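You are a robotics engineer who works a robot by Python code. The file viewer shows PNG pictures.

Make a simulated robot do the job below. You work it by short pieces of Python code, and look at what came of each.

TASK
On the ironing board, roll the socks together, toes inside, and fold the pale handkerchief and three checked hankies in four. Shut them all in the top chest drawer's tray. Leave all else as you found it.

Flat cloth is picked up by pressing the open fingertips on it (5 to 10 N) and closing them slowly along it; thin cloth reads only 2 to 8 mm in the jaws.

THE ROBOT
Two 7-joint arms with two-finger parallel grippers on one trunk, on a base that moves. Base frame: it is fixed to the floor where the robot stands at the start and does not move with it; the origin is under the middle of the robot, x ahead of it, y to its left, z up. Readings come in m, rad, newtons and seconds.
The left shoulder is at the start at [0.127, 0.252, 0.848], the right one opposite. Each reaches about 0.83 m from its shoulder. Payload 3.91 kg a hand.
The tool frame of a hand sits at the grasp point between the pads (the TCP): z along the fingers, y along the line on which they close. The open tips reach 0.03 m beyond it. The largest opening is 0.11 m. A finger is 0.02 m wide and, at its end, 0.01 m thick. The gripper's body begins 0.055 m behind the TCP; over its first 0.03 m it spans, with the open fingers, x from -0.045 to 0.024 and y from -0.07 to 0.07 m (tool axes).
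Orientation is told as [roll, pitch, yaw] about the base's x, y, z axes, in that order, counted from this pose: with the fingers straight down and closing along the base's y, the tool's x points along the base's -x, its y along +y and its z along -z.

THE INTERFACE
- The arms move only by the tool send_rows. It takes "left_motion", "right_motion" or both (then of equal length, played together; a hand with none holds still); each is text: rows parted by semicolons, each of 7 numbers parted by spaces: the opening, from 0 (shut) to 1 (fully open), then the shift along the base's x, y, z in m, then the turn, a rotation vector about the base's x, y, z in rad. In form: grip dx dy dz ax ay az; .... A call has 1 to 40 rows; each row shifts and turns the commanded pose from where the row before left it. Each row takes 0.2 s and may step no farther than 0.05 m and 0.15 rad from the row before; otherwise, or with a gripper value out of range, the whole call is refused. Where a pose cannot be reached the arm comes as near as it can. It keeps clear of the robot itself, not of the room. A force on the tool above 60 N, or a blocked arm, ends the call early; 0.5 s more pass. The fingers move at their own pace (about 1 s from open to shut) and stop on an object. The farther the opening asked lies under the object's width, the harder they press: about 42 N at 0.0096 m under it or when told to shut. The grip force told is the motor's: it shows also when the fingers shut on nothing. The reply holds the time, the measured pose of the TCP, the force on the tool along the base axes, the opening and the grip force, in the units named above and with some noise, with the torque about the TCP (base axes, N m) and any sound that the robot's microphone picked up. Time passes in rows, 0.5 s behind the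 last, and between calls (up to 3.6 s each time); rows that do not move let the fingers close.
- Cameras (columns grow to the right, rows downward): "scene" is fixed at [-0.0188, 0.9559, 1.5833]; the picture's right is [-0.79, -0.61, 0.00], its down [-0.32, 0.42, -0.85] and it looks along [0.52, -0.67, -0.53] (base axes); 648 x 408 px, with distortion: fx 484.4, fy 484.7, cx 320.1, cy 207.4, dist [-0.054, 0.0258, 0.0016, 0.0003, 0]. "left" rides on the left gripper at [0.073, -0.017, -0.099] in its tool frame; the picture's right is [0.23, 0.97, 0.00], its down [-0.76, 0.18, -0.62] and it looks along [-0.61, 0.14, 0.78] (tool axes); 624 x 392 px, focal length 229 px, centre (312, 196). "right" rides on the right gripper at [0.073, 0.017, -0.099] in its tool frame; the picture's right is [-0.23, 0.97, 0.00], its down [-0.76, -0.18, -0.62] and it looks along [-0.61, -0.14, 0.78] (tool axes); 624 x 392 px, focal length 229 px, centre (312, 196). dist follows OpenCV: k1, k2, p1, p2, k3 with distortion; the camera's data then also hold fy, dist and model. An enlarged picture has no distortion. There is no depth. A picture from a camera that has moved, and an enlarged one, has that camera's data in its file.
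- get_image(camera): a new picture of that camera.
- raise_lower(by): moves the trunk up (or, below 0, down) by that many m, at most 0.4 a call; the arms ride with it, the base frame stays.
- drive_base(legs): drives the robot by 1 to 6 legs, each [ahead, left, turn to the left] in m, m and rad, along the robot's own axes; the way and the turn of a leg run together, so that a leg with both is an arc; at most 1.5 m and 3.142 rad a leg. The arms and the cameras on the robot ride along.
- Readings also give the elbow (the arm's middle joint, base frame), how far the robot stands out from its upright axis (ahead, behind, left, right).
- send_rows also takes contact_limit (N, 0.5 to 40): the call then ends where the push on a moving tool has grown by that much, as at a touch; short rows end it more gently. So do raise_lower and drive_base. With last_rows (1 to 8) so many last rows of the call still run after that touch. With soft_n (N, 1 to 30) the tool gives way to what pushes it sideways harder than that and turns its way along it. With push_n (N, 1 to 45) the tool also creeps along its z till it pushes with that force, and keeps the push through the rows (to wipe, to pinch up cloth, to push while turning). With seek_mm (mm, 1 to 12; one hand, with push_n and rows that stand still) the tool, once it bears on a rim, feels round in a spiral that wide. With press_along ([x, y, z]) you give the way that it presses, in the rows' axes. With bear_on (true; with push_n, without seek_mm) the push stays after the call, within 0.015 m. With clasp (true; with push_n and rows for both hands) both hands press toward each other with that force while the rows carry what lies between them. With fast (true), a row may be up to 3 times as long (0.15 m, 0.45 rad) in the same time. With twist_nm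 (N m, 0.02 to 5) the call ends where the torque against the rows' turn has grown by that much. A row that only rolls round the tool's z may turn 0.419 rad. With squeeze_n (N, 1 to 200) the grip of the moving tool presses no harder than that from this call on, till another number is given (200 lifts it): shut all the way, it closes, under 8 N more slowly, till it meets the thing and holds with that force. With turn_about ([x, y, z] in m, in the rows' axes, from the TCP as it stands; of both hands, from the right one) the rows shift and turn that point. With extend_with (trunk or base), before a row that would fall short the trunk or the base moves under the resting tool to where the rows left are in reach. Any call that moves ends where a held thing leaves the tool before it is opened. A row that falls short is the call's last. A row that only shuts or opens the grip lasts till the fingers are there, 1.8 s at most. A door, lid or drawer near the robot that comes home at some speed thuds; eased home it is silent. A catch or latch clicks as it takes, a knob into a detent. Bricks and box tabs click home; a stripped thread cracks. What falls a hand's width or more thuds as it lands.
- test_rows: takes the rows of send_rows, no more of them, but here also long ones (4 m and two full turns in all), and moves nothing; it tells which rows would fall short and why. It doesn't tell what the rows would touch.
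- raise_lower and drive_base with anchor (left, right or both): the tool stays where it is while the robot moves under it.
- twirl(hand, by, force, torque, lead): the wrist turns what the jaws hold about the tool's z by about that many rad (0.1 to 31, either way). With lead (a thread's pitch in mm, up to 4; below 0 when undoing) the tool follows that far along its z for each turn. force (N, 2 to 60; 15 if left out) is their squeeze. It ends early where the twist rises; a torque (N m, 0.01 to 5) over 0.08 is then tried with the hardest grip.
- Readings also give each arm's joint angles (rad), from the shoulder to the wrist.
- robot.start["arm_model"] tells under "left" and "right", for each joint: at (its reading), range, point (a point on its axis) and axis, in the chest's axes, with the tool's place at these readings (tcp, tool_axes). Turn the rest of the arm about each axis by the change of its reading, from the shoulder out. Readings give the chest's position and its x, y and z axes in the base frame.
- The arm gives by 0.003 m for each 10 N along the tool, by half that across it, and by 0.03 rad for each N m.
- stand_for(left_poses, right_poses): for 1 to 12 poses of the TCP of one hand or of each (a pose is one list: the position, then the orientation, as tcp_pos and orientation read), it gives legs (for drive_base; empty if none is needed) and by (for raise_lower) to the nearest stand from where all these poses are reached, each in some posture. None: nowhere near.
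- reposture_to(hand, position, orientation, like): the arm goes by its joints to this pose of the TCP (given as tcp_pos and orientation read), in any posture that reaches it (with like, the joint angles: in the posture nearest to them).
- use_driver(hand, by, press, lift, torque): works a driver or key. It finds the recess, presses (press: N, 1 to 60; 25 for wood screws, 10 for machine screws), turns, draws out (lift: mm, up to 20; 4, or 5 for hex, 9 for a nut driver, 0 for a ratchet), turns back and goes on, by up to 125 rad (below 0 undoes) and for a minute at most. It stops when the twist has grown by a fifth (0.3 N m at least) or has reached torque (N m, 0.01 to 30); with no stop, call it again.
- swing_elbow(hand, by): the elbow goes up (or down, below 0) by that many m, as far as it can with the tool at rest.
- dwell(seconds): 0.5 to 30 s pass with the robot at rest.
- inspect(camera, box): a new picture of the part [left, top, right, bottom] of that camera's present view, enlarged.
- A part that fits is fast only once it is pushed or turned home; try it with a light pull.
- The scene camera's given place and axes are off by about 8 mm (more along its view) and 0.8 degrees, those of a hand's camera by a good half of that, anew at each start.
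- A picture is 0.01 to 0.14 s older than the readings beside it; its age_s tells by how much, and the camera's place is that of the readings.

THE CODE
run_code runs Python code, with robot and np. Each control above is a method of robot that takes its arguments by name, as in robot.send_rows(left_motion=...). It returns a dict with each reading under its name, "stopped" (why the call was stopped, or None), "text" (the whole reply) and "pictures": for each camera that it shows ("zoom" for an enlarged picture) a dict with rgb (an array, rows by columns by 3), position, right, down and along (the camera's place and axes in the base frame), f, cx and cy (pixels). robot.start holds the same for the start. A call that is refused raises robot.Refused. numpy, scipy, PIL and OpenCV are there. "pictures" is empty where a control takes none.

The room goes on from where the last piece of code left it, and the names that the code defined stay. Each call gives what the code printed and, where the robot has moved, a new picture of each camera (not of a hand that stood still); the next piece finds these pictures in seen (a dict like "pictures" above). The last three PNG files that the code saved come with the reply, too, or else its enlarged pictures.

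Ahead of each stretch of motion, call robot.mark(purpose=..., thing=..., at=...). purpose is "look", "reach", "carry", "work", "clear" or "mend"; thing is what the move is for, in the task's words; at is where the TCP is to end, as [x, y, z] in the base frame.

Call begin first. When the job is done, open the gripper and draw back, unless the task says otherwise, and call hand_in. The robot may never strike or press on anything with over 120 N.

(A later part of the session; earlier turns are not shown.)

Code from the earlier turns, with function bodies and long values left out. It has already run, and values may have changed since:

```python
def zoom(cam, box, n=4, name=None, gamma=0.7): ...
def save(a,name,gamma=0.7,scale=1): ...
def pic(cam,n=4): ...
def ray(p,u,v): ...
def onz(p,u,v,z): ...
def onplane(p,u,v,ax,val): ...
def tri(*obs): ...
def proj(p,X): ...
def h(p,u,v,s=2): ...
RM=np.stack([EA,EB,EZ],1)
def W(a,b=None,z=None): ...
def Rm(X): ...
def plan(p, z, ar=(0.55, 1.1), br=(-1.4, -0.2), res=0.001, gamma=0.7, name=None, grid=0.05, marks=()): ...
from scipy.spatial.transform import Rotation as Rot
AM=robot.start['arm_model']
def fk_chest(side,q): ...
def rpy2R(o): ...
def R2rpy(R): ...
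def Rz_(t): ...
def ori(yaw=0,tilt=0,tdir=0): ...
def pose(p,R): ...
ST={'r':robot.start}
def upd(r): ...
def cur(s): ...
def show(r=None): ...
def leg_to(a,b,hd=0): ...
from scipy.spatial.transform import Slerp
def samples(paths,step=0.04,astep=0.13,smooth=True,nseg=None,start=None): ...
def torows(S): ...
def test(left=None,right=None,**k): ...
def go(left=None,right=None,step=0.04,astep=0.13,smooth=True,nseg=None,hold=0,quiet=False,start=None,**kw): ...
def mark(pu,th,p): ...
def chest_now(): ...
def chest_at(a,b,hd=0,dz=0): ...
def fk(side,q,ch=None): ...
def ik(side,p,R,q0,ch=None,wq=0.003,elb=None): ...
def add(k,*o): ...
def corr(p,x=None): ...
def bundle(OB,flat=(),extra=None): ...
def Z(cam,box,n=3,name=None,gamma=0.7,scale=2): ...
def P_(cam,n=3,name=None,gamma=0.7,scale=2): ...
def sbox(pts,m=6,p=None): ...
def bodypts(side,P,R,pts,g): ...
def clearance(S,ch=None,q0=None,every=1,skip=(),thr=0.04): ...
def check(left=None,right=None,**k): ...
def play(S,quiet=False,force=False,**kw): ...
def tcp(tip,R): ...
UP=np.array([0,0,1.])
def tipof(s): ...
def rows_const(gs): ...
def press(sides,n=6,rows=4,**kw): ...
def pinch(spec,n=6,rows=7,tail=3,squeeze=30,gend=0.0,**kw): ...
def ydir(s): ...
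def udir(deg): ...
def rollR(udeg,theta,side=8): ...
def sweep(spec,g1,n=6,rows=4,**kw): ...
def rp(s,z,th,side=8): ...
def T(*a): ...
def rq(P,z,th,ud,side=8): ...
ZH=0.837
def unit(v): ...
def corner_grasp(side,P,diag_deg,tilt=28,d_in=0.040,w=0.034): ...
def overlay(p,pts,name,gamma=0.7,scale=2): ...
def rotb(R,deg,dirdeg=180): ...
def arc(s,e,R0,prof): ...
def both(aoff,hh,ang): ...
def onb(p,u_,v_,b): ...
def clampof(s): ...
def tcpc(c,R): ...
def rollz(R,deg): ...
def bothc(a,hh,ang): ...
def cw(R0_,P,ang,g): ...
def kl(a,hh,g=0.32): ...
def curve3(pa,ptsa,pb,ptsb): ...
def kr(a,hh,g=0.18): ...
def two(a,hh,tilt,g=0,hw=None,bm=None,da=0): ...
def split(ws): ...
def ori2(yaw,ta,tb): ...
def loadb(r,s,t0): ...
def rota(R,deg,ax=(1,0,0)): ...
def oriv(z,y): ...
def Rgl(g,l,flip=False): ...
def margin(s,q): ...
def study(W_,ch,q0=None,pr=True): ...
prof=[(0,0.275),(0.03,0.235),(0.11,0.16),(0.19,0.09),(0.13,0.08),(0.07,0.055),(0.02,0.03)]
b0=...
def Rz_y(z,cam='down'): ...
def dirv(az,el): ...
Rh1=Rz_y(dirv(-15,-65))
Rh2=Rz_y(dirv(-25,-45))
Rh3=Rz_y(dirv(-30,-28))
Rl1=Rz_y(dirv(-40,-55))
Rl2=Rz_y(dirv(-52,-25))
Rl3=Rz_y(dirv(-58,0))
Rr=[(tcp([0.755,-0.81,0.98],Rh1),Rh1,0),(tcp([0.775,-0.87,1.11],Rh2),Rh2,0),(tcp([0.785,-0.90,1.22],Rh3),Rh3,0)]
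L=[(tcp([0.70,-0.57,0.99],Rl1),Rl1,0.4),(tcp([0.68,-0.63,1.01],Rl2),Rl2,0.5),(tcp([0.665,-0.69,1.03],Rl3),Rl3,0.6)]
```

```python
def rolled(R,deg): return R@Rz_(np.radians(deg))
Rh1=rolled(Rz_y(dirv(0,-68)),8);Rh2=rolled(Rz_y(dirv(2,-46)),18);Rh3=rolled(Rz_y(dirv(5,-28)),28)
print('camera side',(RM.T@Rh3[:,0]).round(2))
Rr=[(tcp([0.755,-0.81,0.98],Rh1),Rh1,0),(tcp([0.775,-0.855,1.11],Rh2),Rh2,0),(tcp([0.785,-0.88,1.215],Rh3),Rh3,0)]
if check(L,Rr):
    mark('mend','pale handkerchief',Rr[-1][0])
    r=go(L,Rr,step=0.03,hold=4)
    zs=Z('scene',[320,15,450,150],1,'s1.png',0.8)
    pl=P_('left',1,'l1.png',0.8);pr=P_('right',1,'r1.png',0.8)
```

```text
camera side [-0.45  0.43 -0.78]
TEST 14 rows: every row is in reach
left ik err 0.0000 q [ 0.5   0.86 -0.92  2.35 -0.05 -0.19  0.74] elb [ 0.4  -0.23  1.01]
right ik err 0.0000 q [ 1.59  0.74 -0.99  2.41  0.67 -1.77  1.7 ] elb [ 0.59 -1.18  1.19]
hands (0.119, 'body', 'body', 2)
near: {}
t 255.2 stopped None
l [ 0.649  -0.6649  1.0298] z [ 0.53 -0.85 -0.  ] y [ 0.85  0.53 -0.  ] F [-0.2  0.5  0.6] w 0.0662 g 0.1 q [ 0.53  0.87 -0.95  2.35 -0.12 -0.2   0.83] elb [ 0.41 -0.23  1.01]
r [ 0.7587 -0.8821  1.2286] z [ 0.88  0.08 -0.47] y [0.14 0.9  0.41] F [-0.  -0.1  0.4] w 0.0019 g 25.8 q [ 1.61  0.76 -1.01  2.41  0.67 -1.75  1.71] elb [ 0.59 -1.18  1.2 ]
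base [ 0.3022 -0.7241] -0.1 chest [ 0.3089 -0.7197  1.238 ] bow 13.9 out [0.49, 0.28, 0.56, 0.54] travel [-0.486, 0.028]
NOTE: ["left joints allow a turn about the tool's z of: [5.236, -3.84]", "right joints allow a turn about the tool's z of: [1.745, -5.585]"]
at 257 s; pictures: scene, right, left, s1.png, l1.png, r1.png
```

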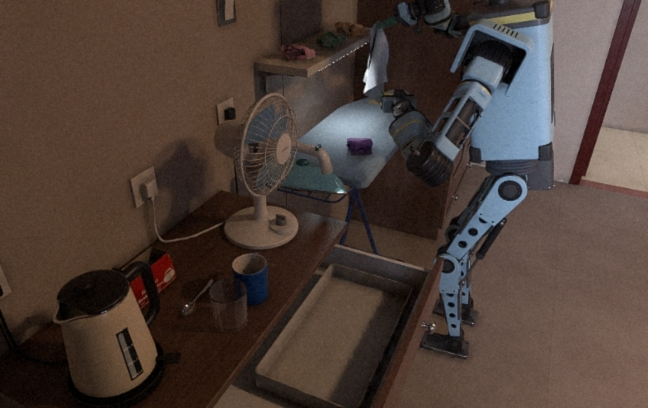

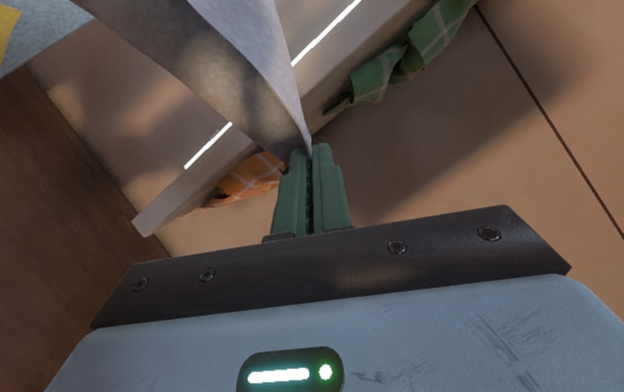

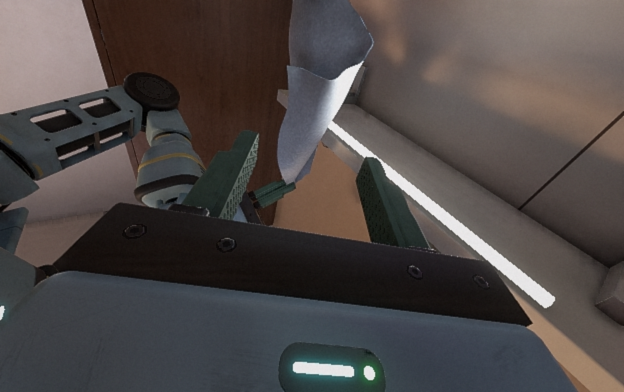

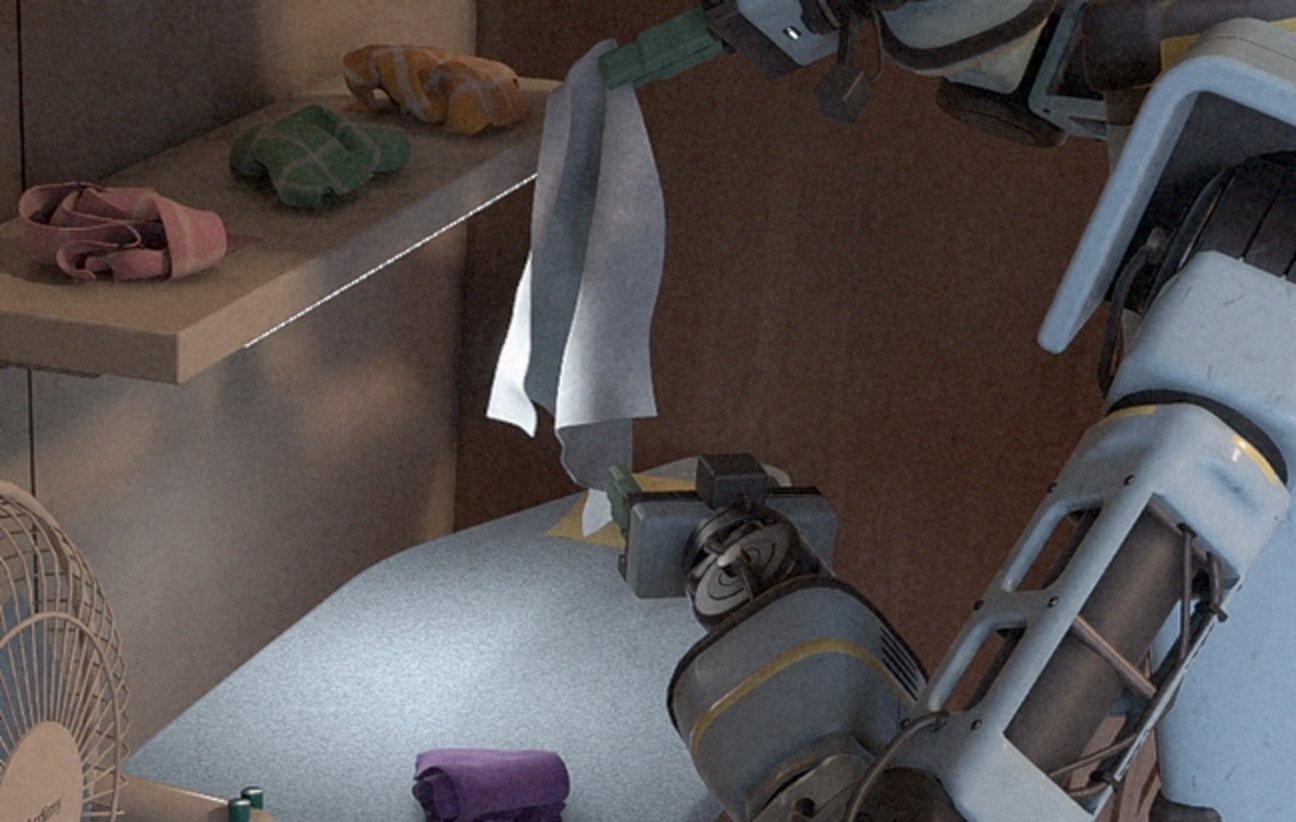

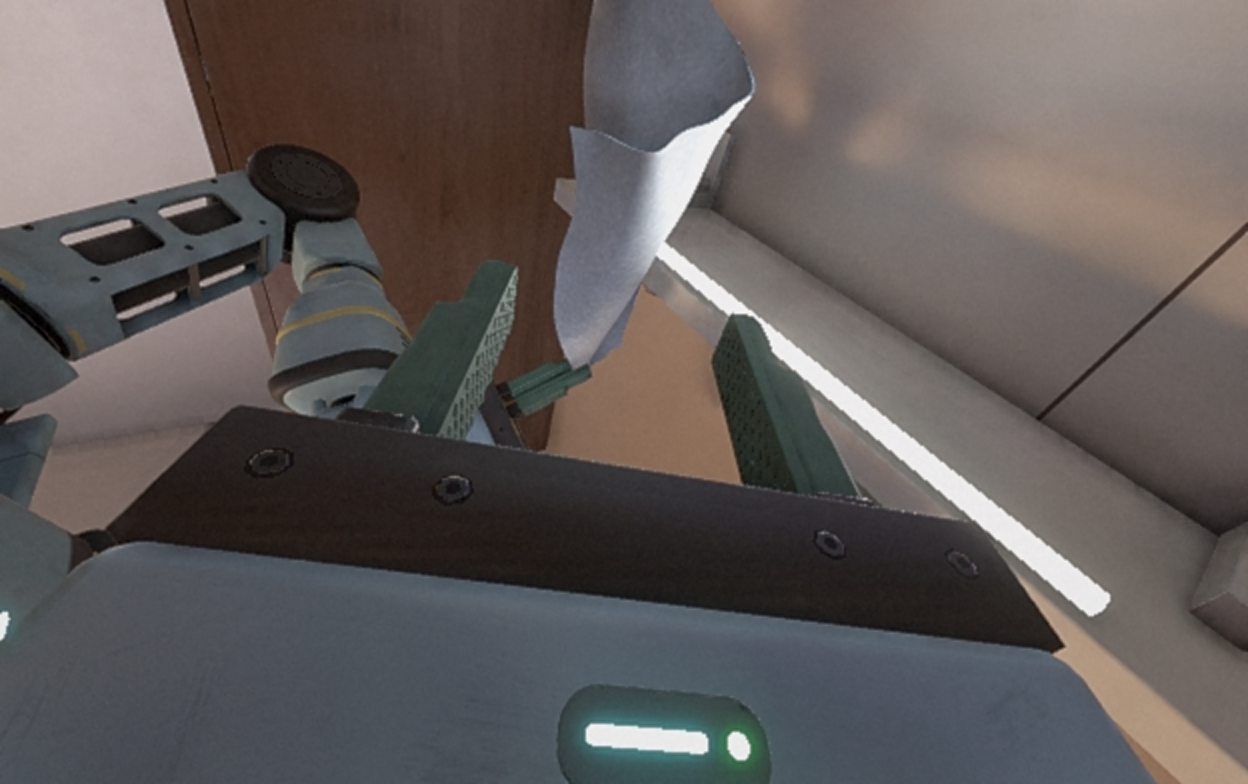

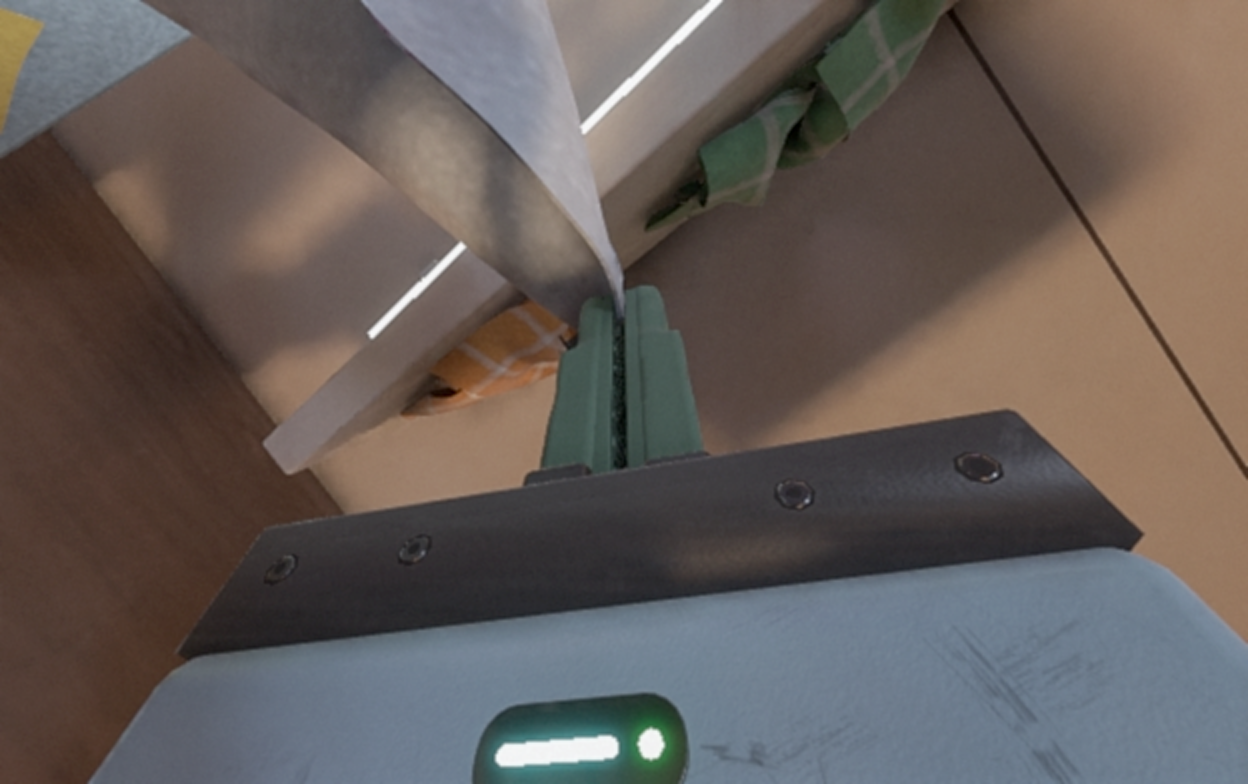

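```python
zs=Z('scene',[355,50,410,105],3,'s1.png',0.8)
zl=Z('left',[255,10,395,150],3,'l1.png',0.8)
```

```text
at 262 s; pictures: s1.png, l1.png
```

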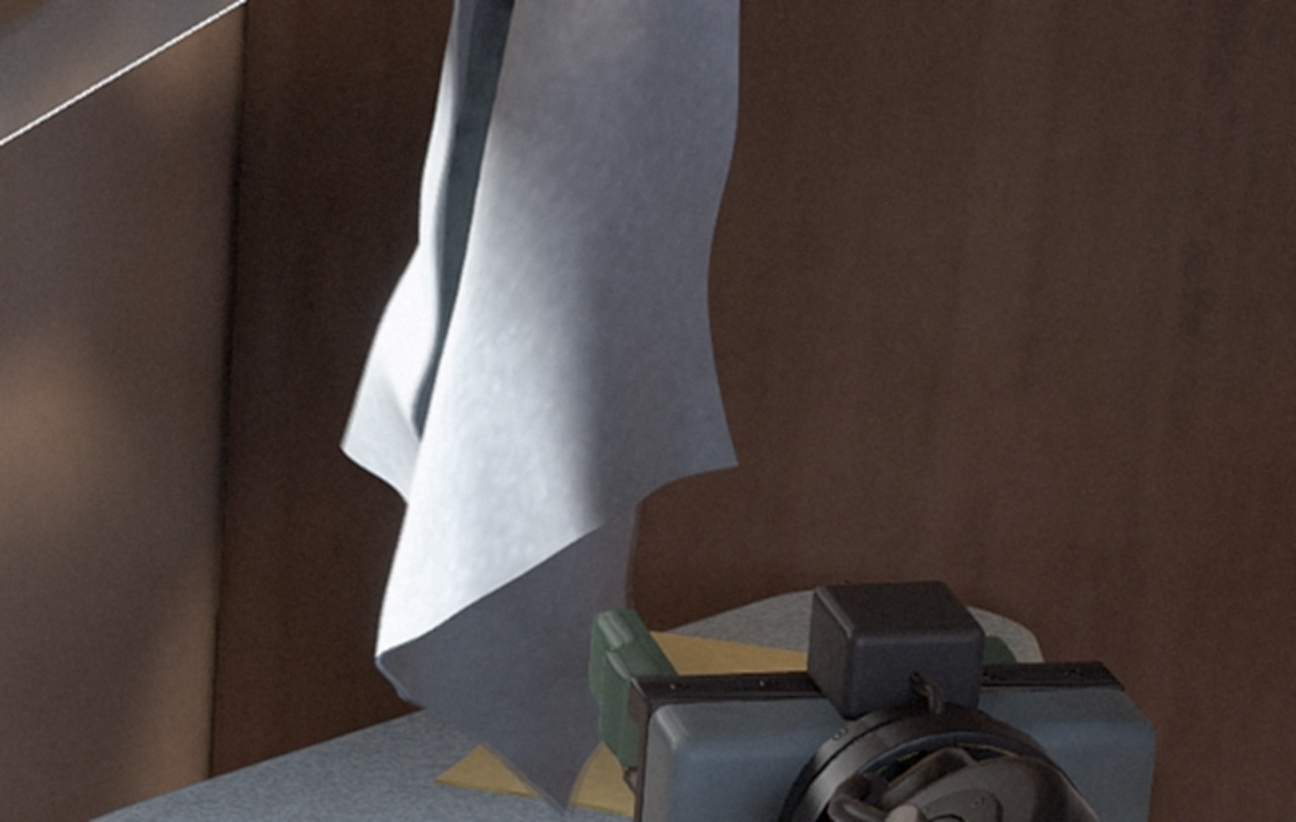

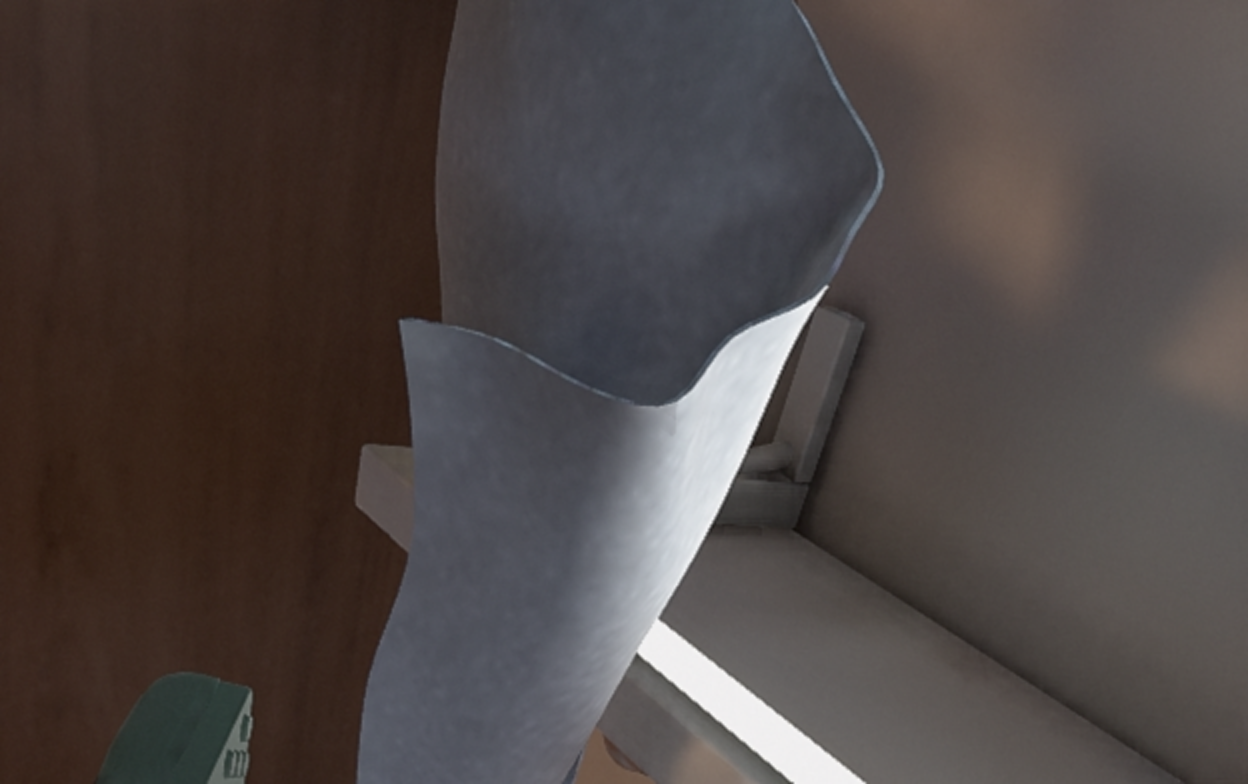

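```python
print('D',T(h(zs,738,464),h(zl,400,320)))
print('bottom edge')
_=curve3(zs,[(700,470),(660,487),(637,503),(590,530),(500,587),(410,640)],zl,[(400,320),(450,326),(510,345),(580,383),(640,404),(675,402),(705,370),(740,330),(800,303),(828,287),(880,185)])
print('top edge')
_=curve3(zs,[(722,400),(708,300),(722,200),(738,100)],zl,[(400,320),(410,420),(412,520),(400,590),(370,680),(358,770)])
print(tipof('right'))
```

```text
D (array([ 0.7269, -0.8693,  1.0143]), [0.0021, 0.0021])
bottom edge
(700, 470) (array([ 0.7345, -0.8671,  1.013 ]), [0.0, 0.0])
(660, 487) (array([ 0.741 , -0.8539,  1.0112]), [0.0001, 0.0001])
(637, 503) (array([ 0.743 , -0.8407,  1.0103]), [0.0, 0.0])
(590, 530) (array([ 0.7471, -0.8145,  1.0098]), [0.0, 0.0])
(500, 587) (array([ 0.7672, -0.8046,  0.9948]), [0.0001, 0.0001])
(410, 640) (array([ 0.7922, -0.8078,  0.976 ]), [0.0001, 0.0001])
top edge
(722, 400) (array([ 0.7211, -0.8369,  1.0414]), [0.0, 0.0])
(708, 300) (array([ 0.733 , -0.8568,  1.0609]), [0.0, 0.0])
(722, 200) (array([ 0.7326, -0.8609,  1.0858]), [0.0, 0.0])
(738, 100) (array([ 0.7294, -0.8568,  1.1126]), [0.0001, 0.0001])
[ 0.7851 -0.8798  1.2145]
at 262 s; pictures: none, as the robot has not moved
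```

```python
def best_ik(s,p,R,ch=None,n=6,q0=None):
    out=[];q0=np.array(ST['r'][s+'_joint angles']) if q0 is None else q0
    for el in np.linspace(0.9,1.35,n):
        q=q0.copy()
        for k in range(2): q,e,ea,pts=ik(s,p,R,q,ch,wq=0.001,elb=el)
        q,e,ea,pts=ik(s,p,R,q,ch)
        if e<0.002 and ea<0.01: out.append((margin(s,q),q.round(2),pts[3].round(2)))
    return max(out,key=lambda x:x[0][0]) if out else None
tR=tipof('right');RR_now=cur('right')[1];Doff=np.array([0.7269,-0.8693,1.0143])-tR
for db,dpsi,dz in [(0.0,-30,0),(0.08,-20,0),(0.08,-30,0.03),(0.15,-15,0),(0.15,-25,0.03)]:
    t=tR+[0,db,dz];R=rota(RR_now,dpsi,(0,0,1));D=t+Rz_(np.radians(dpsi))@Doff
    Rl=Rz_y(dirv(22+dpsi,22))
    print(db,dpsi,dz,'R',best_ik('right',tcp(t,R),R),'\n     L',best_ik('left',tcp(D+0.02*dirv(22+dpsi,40),Rl),Rl))
```

```text
0.0 -30 0 R ((0.04, 6), array([ 2.22,  0.5 , -1.68,  2.22,  0.94, -1.97,  2.46]), array([ 0.61, -1.1 ,  1.35])) 
     L ((0.22, 2), array([ 0.39, -0.18, -1.01,  1.52, -1.88, -0.87,  1.65]), array([ 0.39, -0.55,  0.92]))
0.08 -20 0 R ((0.1, 6), array([ 2.19,  0.34, -1.64,  2.15,  0.91, -1.9 ,  2.41]), array([ 0.63, -1.05,  1.35])) 
     L ((0.33, 2), array([ 0.36, -0.07, -1.01,  1.66, -1.83, -1.01,  1.55]), array([ 0.38, -0.52,  0.91]))
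0.08 -30 0.03 R ((0.0, 6), array([ 2.26,  0.25, -1.63,  2.01,  1.04, -2.01,  2.48]), array([ 0.63, -1.02,  1.38])) 
     L ((0.41, 2), array([ 0.35,  0.01, -0.95,  1.84, -1.69, -0.78,  1.49]), array([ 0.38, -0.49,  0.9 ]))
0.15 -15 0 R ((0.14, 6), array([ 2.18,  0.18, -1.62,  2.02,  0.9 , -1.87,  2.39]), array([ 0.64, -1.  ,  1.35])) 
     L ((0.46, 2), array([ 0.34,  0.06, -0.98,  1.8 , -1.76, -1.08,  1.51]), array([ 0.38, -0.47,  0.9 ]))
0.15 -25 0.03 R ((0.0, 6), array([ 2.21,  0.09, -1.57,  1.88,  0.98, -2.01,  2.42]), array([ 0.64, -0.97,  1.36])) 
     L ((0.53, 2), array([ 0.31,  0.13, -0.9 ,  1.97, -1.65, -0.83,  1.46]), array([ 0.37, -0.45,  0.9 ]))
at 262 s; pictures: none, as the robot has not moved
```

```python
D=np.array([0.7269,-0.8693,1.0143])
for base in [(0.21,-0.88,22),(0.18,-0.88,22),(0.2,-0.86,25)]:
    ch=chest_at(*base);print('==',base)
    print('R',best_ik('right',cur('right')[0],RR_now,ch))
    q,e,ea,pts=ik('right',cur('right')[0],RR_now,np.array(ST['r']['right_joint angles']),ch);print('  near',q.round(2),round(e,4),pts[3].round(2))
    for az in (25,38):
        Rl=Rz_y(dirv(az,25));print('L',az,best_ik('left',tcp(D+0.02*dirv(az,40),Rl),Rl,ch))
    b0=-0.86
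    prof=[(0,0.275),(0.03,0.235),(0.11,0.16),(0.18,0.09),(0.13,0.08),(0.07,0.055),(0.02,0.03)]
    Wp={s:[(tcp([x[0],b0+d,ZH+hh],Rgl(*x[1:])),Rgl(*x[1:]),0) for d,hh in prof] for s,x in (('right',(0.795,10,30)),('left',(0.60,40,-8)))}
    study(Wp,ch)
```

```text
== (0.21, -0.88, 22)
R ((0.31, 4), array([ 2.31,  0.76, -1.83,  2.21,  0.83, -1.6 ,  2.23]), array([ 0.62, -1.2 ,  1.35]))
  near [ 1.64  0.7  -1.09  2.21  0.52 -1.94  1.81] 0.0 [ 0.65 -1.18  1.2 ]
L 25 None
L 38 None
right q0 [ 1.18  0.49 -0.35  1.77  1.07 -1.88  1.13] margin (0.13, 6)
left q0 [ 1.3  -0.16 -1.08  2.05  0.5  -2.01  1.19] margin (0.0, 6)
right ik err 0.0000 q [ 0.78  0.49 -0.5   1.6   0.87 -1.35  0.92] elb [ 0.55 -1.16  0.99]
left ik err 0.0000 q [ 0.86  0.11 -1.36  1.9   0.08 -1.45  1.14] elb [ 0.32 -0.55  0.96]
hands (0.094, 'body', 'cam', 14)
near: {}
== (0.18, -0.88, 22)
R ((0.4, 4), array([ 2.31,  0.76, -1.87,  2.12,  0.82, -1.52,  2.18]), array([ 0.59, -1.2 ,  1.35]))
  near [ 1.64  0.71 -1.09  2.12  0.51 -1.85  1.76] 0.0 [ 0.62 -1.18  1.2 ]
L 25 None
L 38 None
right q0 [ 1.2   0.41 -0.27  1.64  0.97 -1.92  1.  ] margin (0.09, 6)
left q0 [ 1.27 -0.19 -1.03  1.95  0.45 -1.96  1.09] margin (0.05, 6)
right ik err 0.0000 q [ 0.82  0.39 -0.39  1.47  0.82 -1.39  0.78] elb [ 0.52 -1.13  0.99]
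left ik err 0.0000 q [ 0.84  0.06 -1.27  1.81  0.09 -1.41  1.05] elb [ 0.29 -0.57  0.96]
hands (0.09, 'body', 'fore', 14)
near: {}
== (0.2, -0.86, 25)
R ((0.25, 4), array([ 2.38,  0.88, -1.92,  2.26,  0.83, -1.58,  2.22]), array([ 0.61, -1.2 ,  1.35]))
  near [ 1.61  0.83 -1.04  2.26  0.55 -1.92  1.8 ] 0.0 [ 0.65 -1.18  1.2 ]
L 25 None
L 38 None
right q0 [ 1.13  0.6  -0.28  1.8   1.13 -1.88  1.12] margin (0.13, 6)
left q0 [ 1.26 -0.28 -1.08  1.94  0.42 -1.97  1.11] margin (0.03, 6)
right ik err 0.0000 q [ 0.72  0.58 -0.42  1.65  0.92 -1.34  0.9 ] elb [ 0.54 -1.16  0.99]
left ik err 0.0000 q [ 0.84 -0.   -1.35  1.8   0.07 -1.43  1.08] elb [ 0.3  -0.56  0.96]
hands (0.094, 'body', 'cam', 14)
near: {}
at 262 s; pictures: none, as the robot has not moved
```

```python
for da,db,dpsi,az in [(0,0.10,0,22),(0,0.10,-8,16),(0,0.13,-8,20),(0,0.06,0,22),(0,0,0,22)]:
    t=tR+[da,db,0];R=rota(RR_now,dpsi,(0,0,1));D=t+Rz_(np.radians(dpsi))@Doff
    Rl=Rz_y(dirv(az,25))
    q,e,ea,pts=ik('right',tcp(t,R),R,np.array(ST['r']['right_joint angles']))
    print(db,dpsi,'R',q.round(2),round(e,4),'\n     L',best_ik('left',tcp(D+0.02*dirv(az,40),Rl),Rl))
```

```text
0.1 0 R [ 1.68  0.41 -1.14  2.27  0.56 -1.91  1.82] 0.0 
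     L ((0.15, 2), array([ 0.41, -0.25, -1.01,  1.4 , -1.98, -1.37,  1.52]), array([ 0.4 , -0.57,  0.92]))
0.1 -8 R [ 1.78  0.36 -1.25  2.21  0.59 -2.01  1.97] 0.0 
     L ((0.23, 2), array([ 0.39, -0.17, -1.01,  1.51, -1.95, -1.26,  1.54]), array([ 0.39, -0.55,  0.92]))
0.13 -8 R [ 1.82  0.27 -1.29  2.14  0.59 -2.01  2.02] 0.0 
     L ((0.27, 2), array([ 0.38, -0.13, -0.99,  1.56, -1.94, -1.3 ,  1.51]), array([ 0.39, -0.54,  0.91]))
0.06 0 R [ 1.66  0.54 -1.09  2.34  0.6  -1.86  1.78] 0.0 
     L ((0.07, 6), array([ 0.94, -0.24, -1.63,  1.23, -1.28, -1.94,  1.52]), array([ 0.53, -0.58,  0.99]))
0 0 R [ 1.61  0.75 -1.01  2.41  0.67 -1.75  1.71] 0.0 
     L None
at 262 s; pictures: none, as the robot has not moved
```

```python
t=tR+[0,0.10,0.005];R=rota(rota(RR_now,-5,(0,1,0)),-5,(0,0,1));print((RM.T@R[:,2]).round(2))
D=t+Rz_(np.radians(-5))@Doff
Rl=Rz_y(dirv(18,25));Rlm=Rz_y(dirv(-20,12))
L=[(tcp([0.655,-0.735,1.01],Rlm),Rlm,0.55),(tcp(D-0.06*dirv(18,25)+[0,0,0.012],Rl),Rl,0.5)]
Rm_=Slerp([0,1],Rot.from_matrix([RR_now,R]))(0.5).as_matrix()
Rr=[(tcp((t+tR)/2,Rm_),Rm_,0),(tcp(t,R),R,0)]
if check(L,Rr):
    mark('reach','pale handkerchief',L[-1][0])
    r=go(L,Rr,step=0.02,hold=2)
```

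```text
[ 0.92 -0.   -0.39]
TEST 12 rows: every row is in reach
left ik err 0.0001 q [ 0.19 -0.26 -1.01  1.45 -2.19 -1.31  1.61] elb [ 0.33 -0.58  0.92]
right ik err 0.0000 q [ 1.7   0.37 -1.21  2.27  0.43 -1.99  1.87] elb [ 0.65 -1.06  1.21]
hands (0.174, 'body', 'fore', 12)
near: {('left', 'board'): (0.028, 'cam', 12)}
t 267.2 stopped None
l [ 0.6508 -0.7888  0.9934] z [0.86 0.28 0.42] y [-0.31  0.95  0.  ] F [0.2 0.4 0.7] w 0.0544 g 0.1 q [ 0.6  -0.12 -1.46  1.45 -1.69 -1.74  1.44] elb [ 0.44 -0.54  0.93]
r [ 0.7577 -0.7788  1.2309] z [ 0.92 -0.   -0.4 ] y [0.19 0.89 0.42] F [0.1 0.2 0.3] w 0.0019 g 25.0 q [ 1.69  0.36 -1.2   2.26  0.44 -2.    1.86] elb [ 0.65 -1.06  1.21]
base [ 0.3022 -0.7241] -0.1 chest [ 0.3091 -0.7194  1.2379] bow 14.0 out [0.49, 0.28, 0.31, 0.42] travel [-0.486, 0.028]
NOTE: ["left joints allow a turn about the tool's z of: [0.349, -1.571]", "right joints allow a turn about the tool's z of: [1.047, -5.76]"]
at 267 s; pictures: scene, right, left
```

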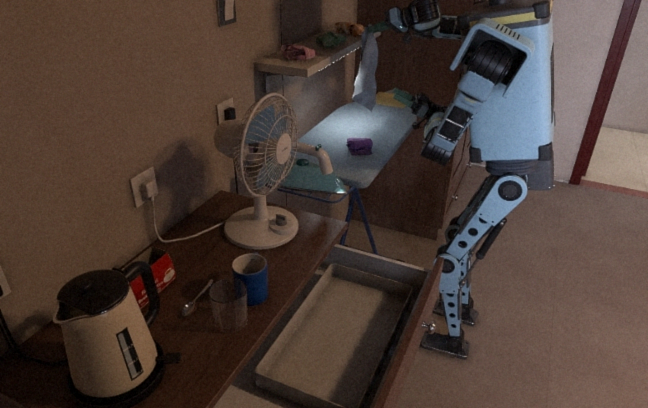

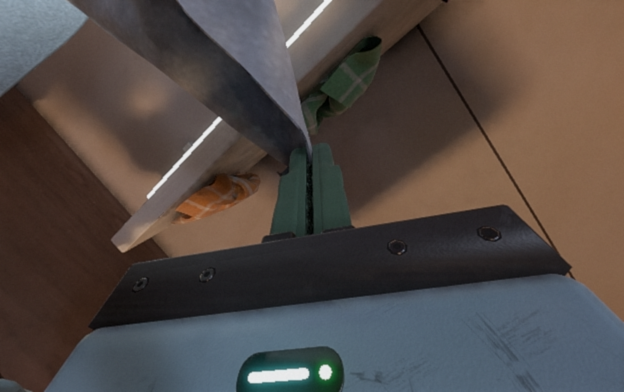

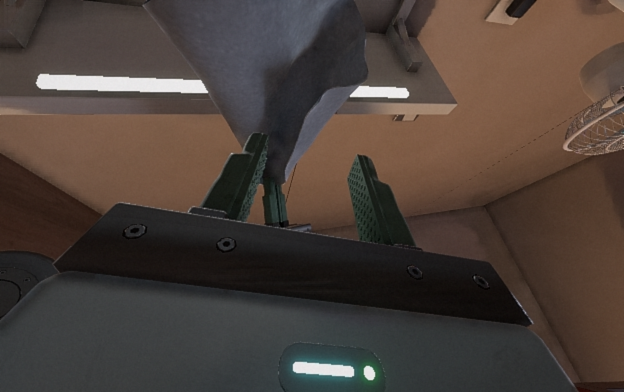

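```python
zs=Z('scene',sbox([D+[-0.1,0,-0.07],D+[0.1,0,0.1]]),3,'s1.png',0.8)
pl=P_('left',3,'l1.png',0.8)
```

```text
at 270 s; pictures: s1.png, l1.png
```

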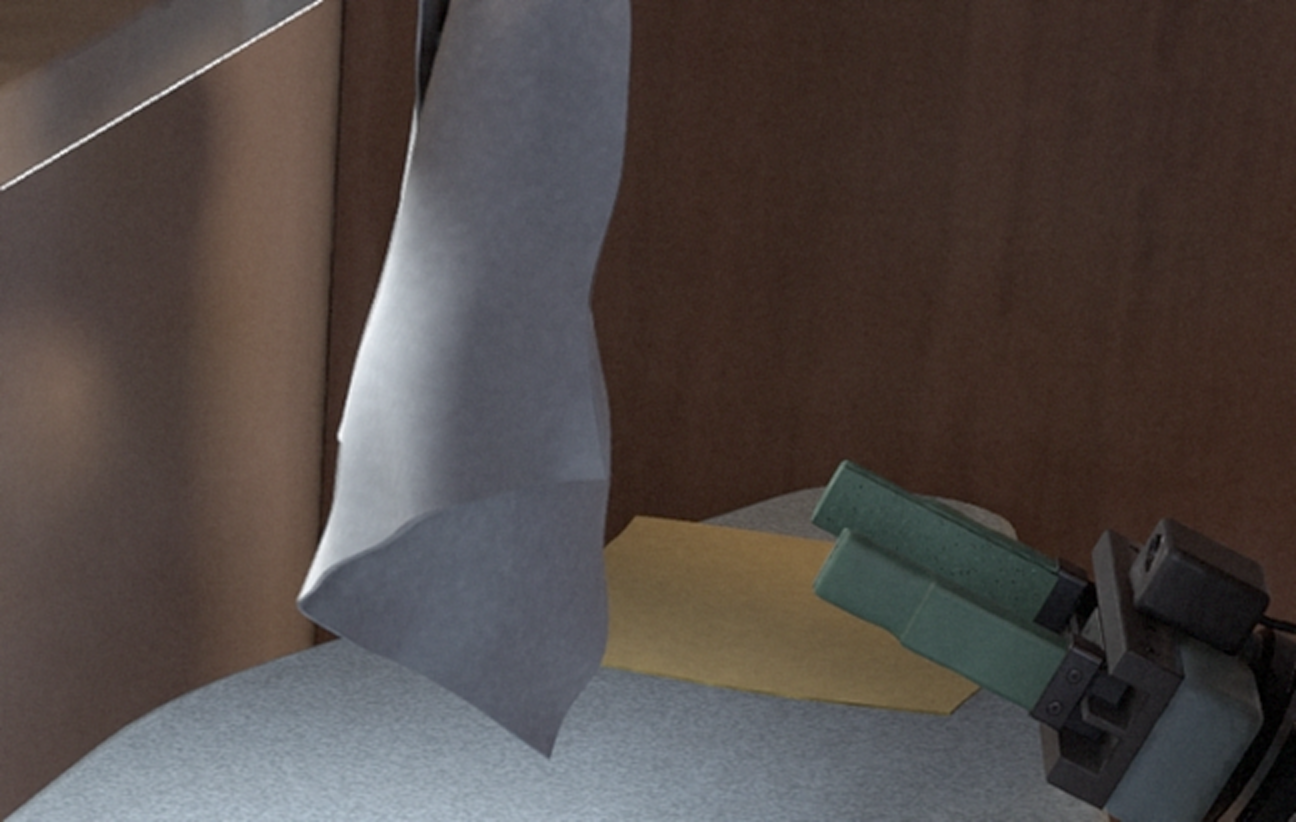

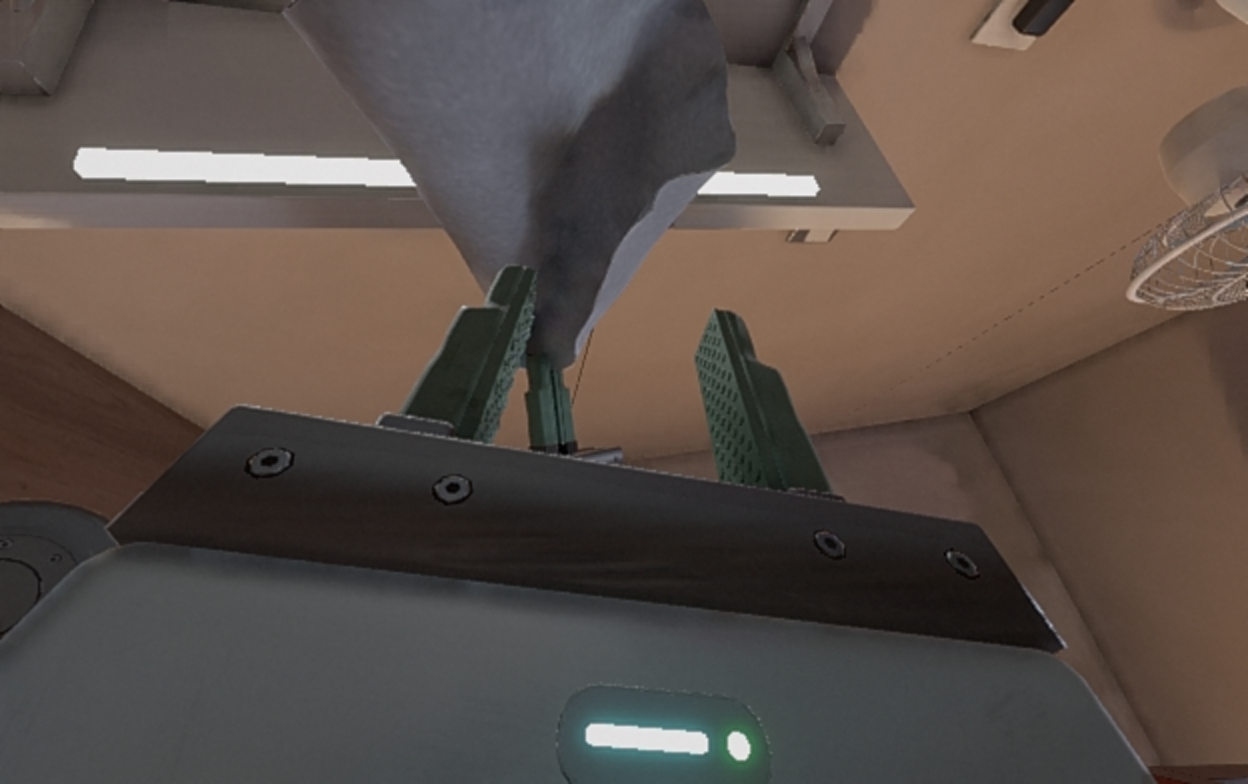

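```python
zs=Z('scene',[345,70,385,100],2,'s1.png',0.8)
zl=Z('left',[280,55,380,145],2,'l1.png',0.7)
```

```text
at 270 s; pictures: s1.png, l1.png
```

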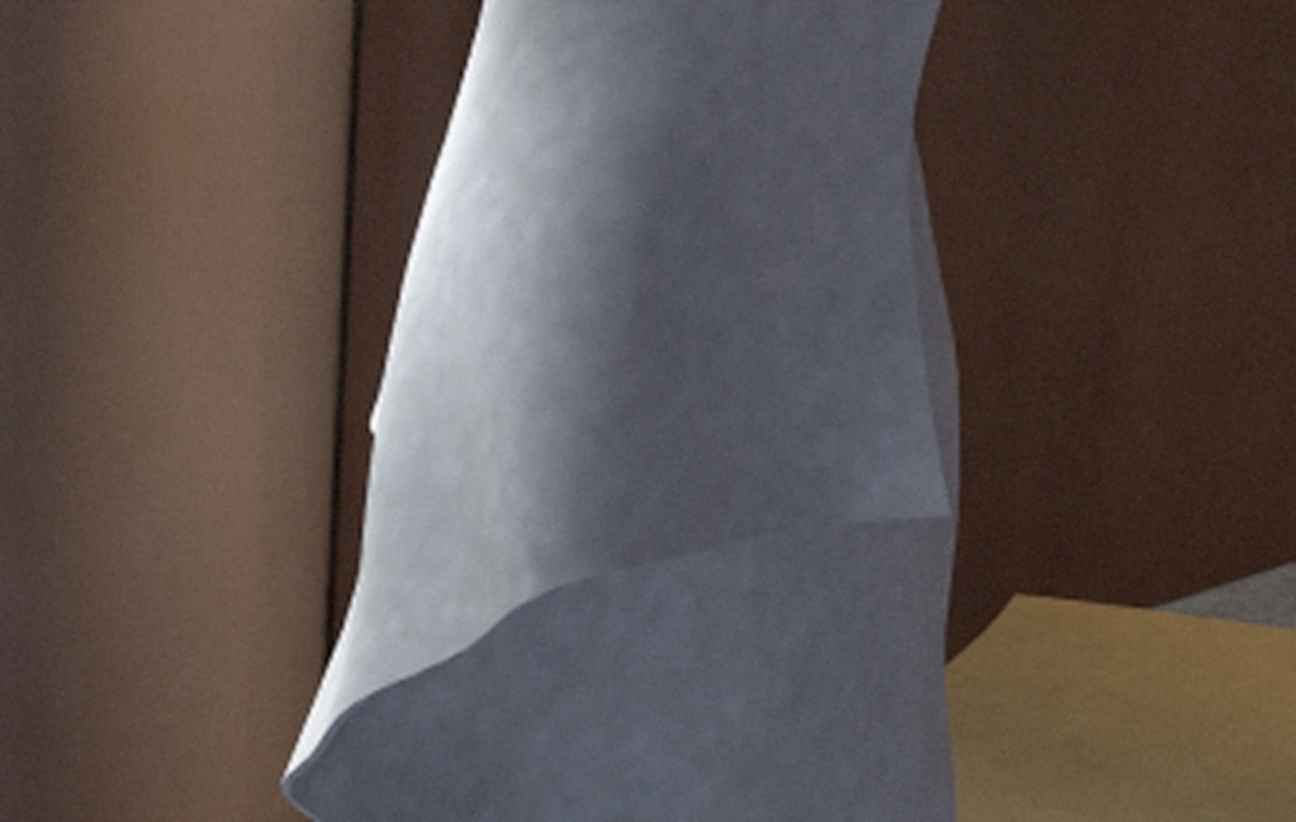

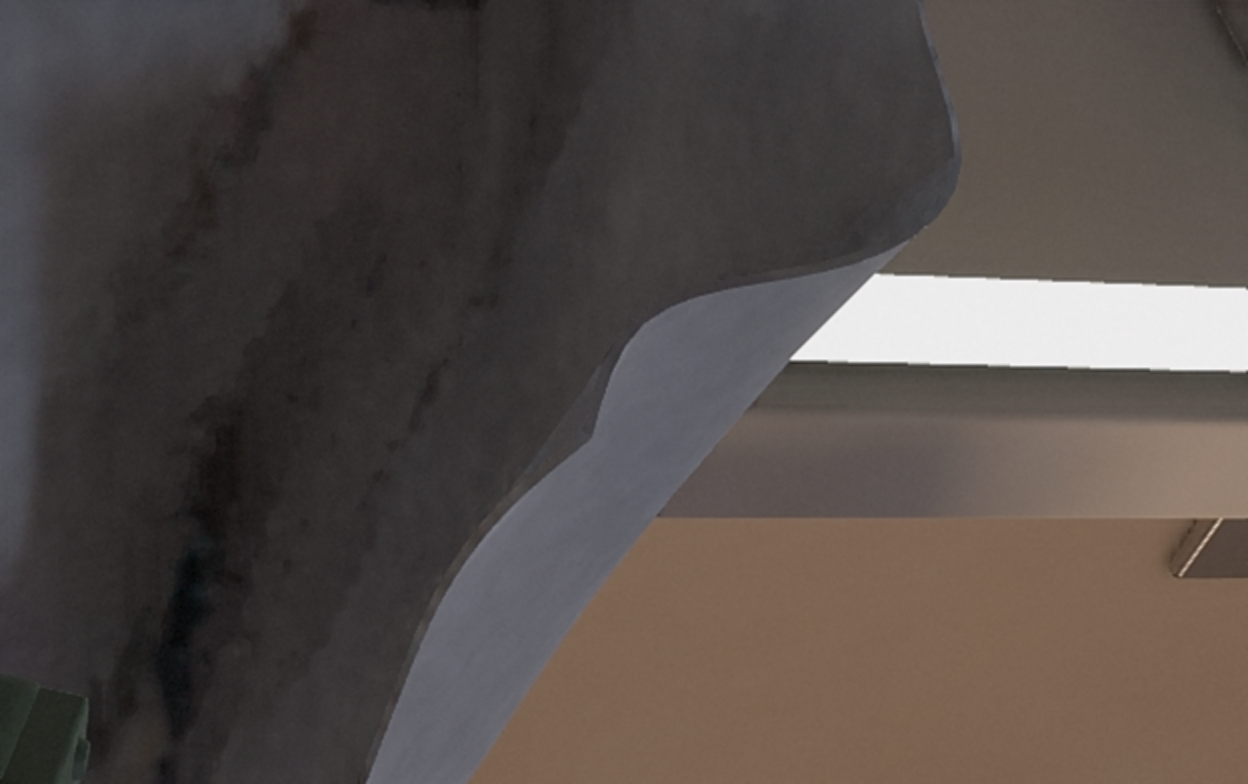

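```python
D,e=T(h(zs,949,517),h(zl,593,437));print(D,e)
be=curve3(zs,[(900,520),(850,523),(780,533),(700,552),(600,575)],zl,[(593,437),(603,390),(618,355),(645,323),(700,296),(780,281),(860,262),(905,243)])
te=curve3(zs,[(935,440),(920,340),(912,230),(915,120)],zl,[(593,437),(540,475),(490,525),(450,580),(420,640),(370,780)])
print(tipof('left'))
```

```text
[ 0.7366 -0.7546  1.0151] [0.0005, 0.0005]
(900, 520) (array([ 0.7431, -0.7518,  1.0142]), [0.0, 0.0])
(850, 523) (array([ 0.7488, -0.7475,  1.0142]), [0.0, 0.0])
(780, 533) (array([ 0.7554, -0.7368,  1.0149]), [0.0, 0.0])
(700, 552) (array([ 0.7613, -0.7209,  1.0161]), [0.0, 0.0])
(600, 575) (array([ 0.77  , -0.7088,  1.0173]), [0.0024, 0.0024])
(935, 440) (array([ 0.7405, -0.7569,  1.0243]), [0.0, 0.0])
(920, 340) (array([ 0.7445, -0.7593,  1.037 ]), [0.0, 0.0])
(912, 230) (array([ 0.7473, -0.761 ,  1.0515]), [0.0, 0.0])
(915, 120) (array([ 0.7481, -0.762 ,  1.0664]), [0.0001, 0.0001])
[ 0.6767 -0.7804  1.0061]
at 270 s; pictures: none, as the robot has not moved
```

```python
Rl=rolled(Rz_y(dirv(17,27)),7)
tip=np.array([0.7575,-0.7495,1.030])
L=[(tcp(tip-0.035*dirv(17,27),Rl),Rl,0.42),(tcp(tip,Rl),Rl,0.33)]
if check(L,None):
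    mark('reach','pale handkerchief',L[-1][0])
    r=go(L,None,step=0.02,quiet=True)
    r=go([(None,None,0.0)],None,squeeze_n=30)
    zs=Z('scene',[335,55,400,110],1,'s1.png',0.8)
    pl=P_('left',1,'l1.png',0.7)
```

```text
TEST 3 rows: every row is in reach
left ik err 0.0000 q [ 0.73 -0.04 -1.35  1.47 -1.58 -1.61  1.38] elb [ 0.49 -0.51  0.94]
right ik err 0.0000 q [ 1.69  0.36 -1.2   2.26  0.44 -2.    1.87] elb [ 0.65 -1.06  1.2 ]
hands (0.156, 'body', 'cam', 4)
near: {('left', 'board'): (0.028, 'cam', 2)}
t 273.4 stopped None
l [ 0.7317 -0.7575  1.0162] z [0.85 0.26 0.46] y [-0.34  0.93  0.11] F [0.3 0.7 0.7] w 0.0019 g 25.9 q [ 0.72 -0.04 -1.34  1.47 -1.6  -1.6   1.38] elb [ 0.49 -0.51  0.94]
r [ 0.7578 -0.7792  1.2306] z [ 0.92 -0.   -0.4 ] y [0.19 0.89 0.42] F [ 0.2 -0.   0.4] w 0.0019 g 25.1 q [ 1.69  0.36 -1.2   2.26  0.44 -2.    1.86] elb [ 0.65 -1.06  1.2 ]
base [ 0.3022 -0.7241] -0.1 chest [ 0.3091 -0.7197  1.2379] bow 14.0 out [0.49, 0.28, 0.31, 0.42] travel [-0.486, 0.028]
NOTE: ["left joints allow a turn about the tool's z of: [4.363, -1.571]"]
at 274 s; pictures: scene, left, s1.png, l1.png
```

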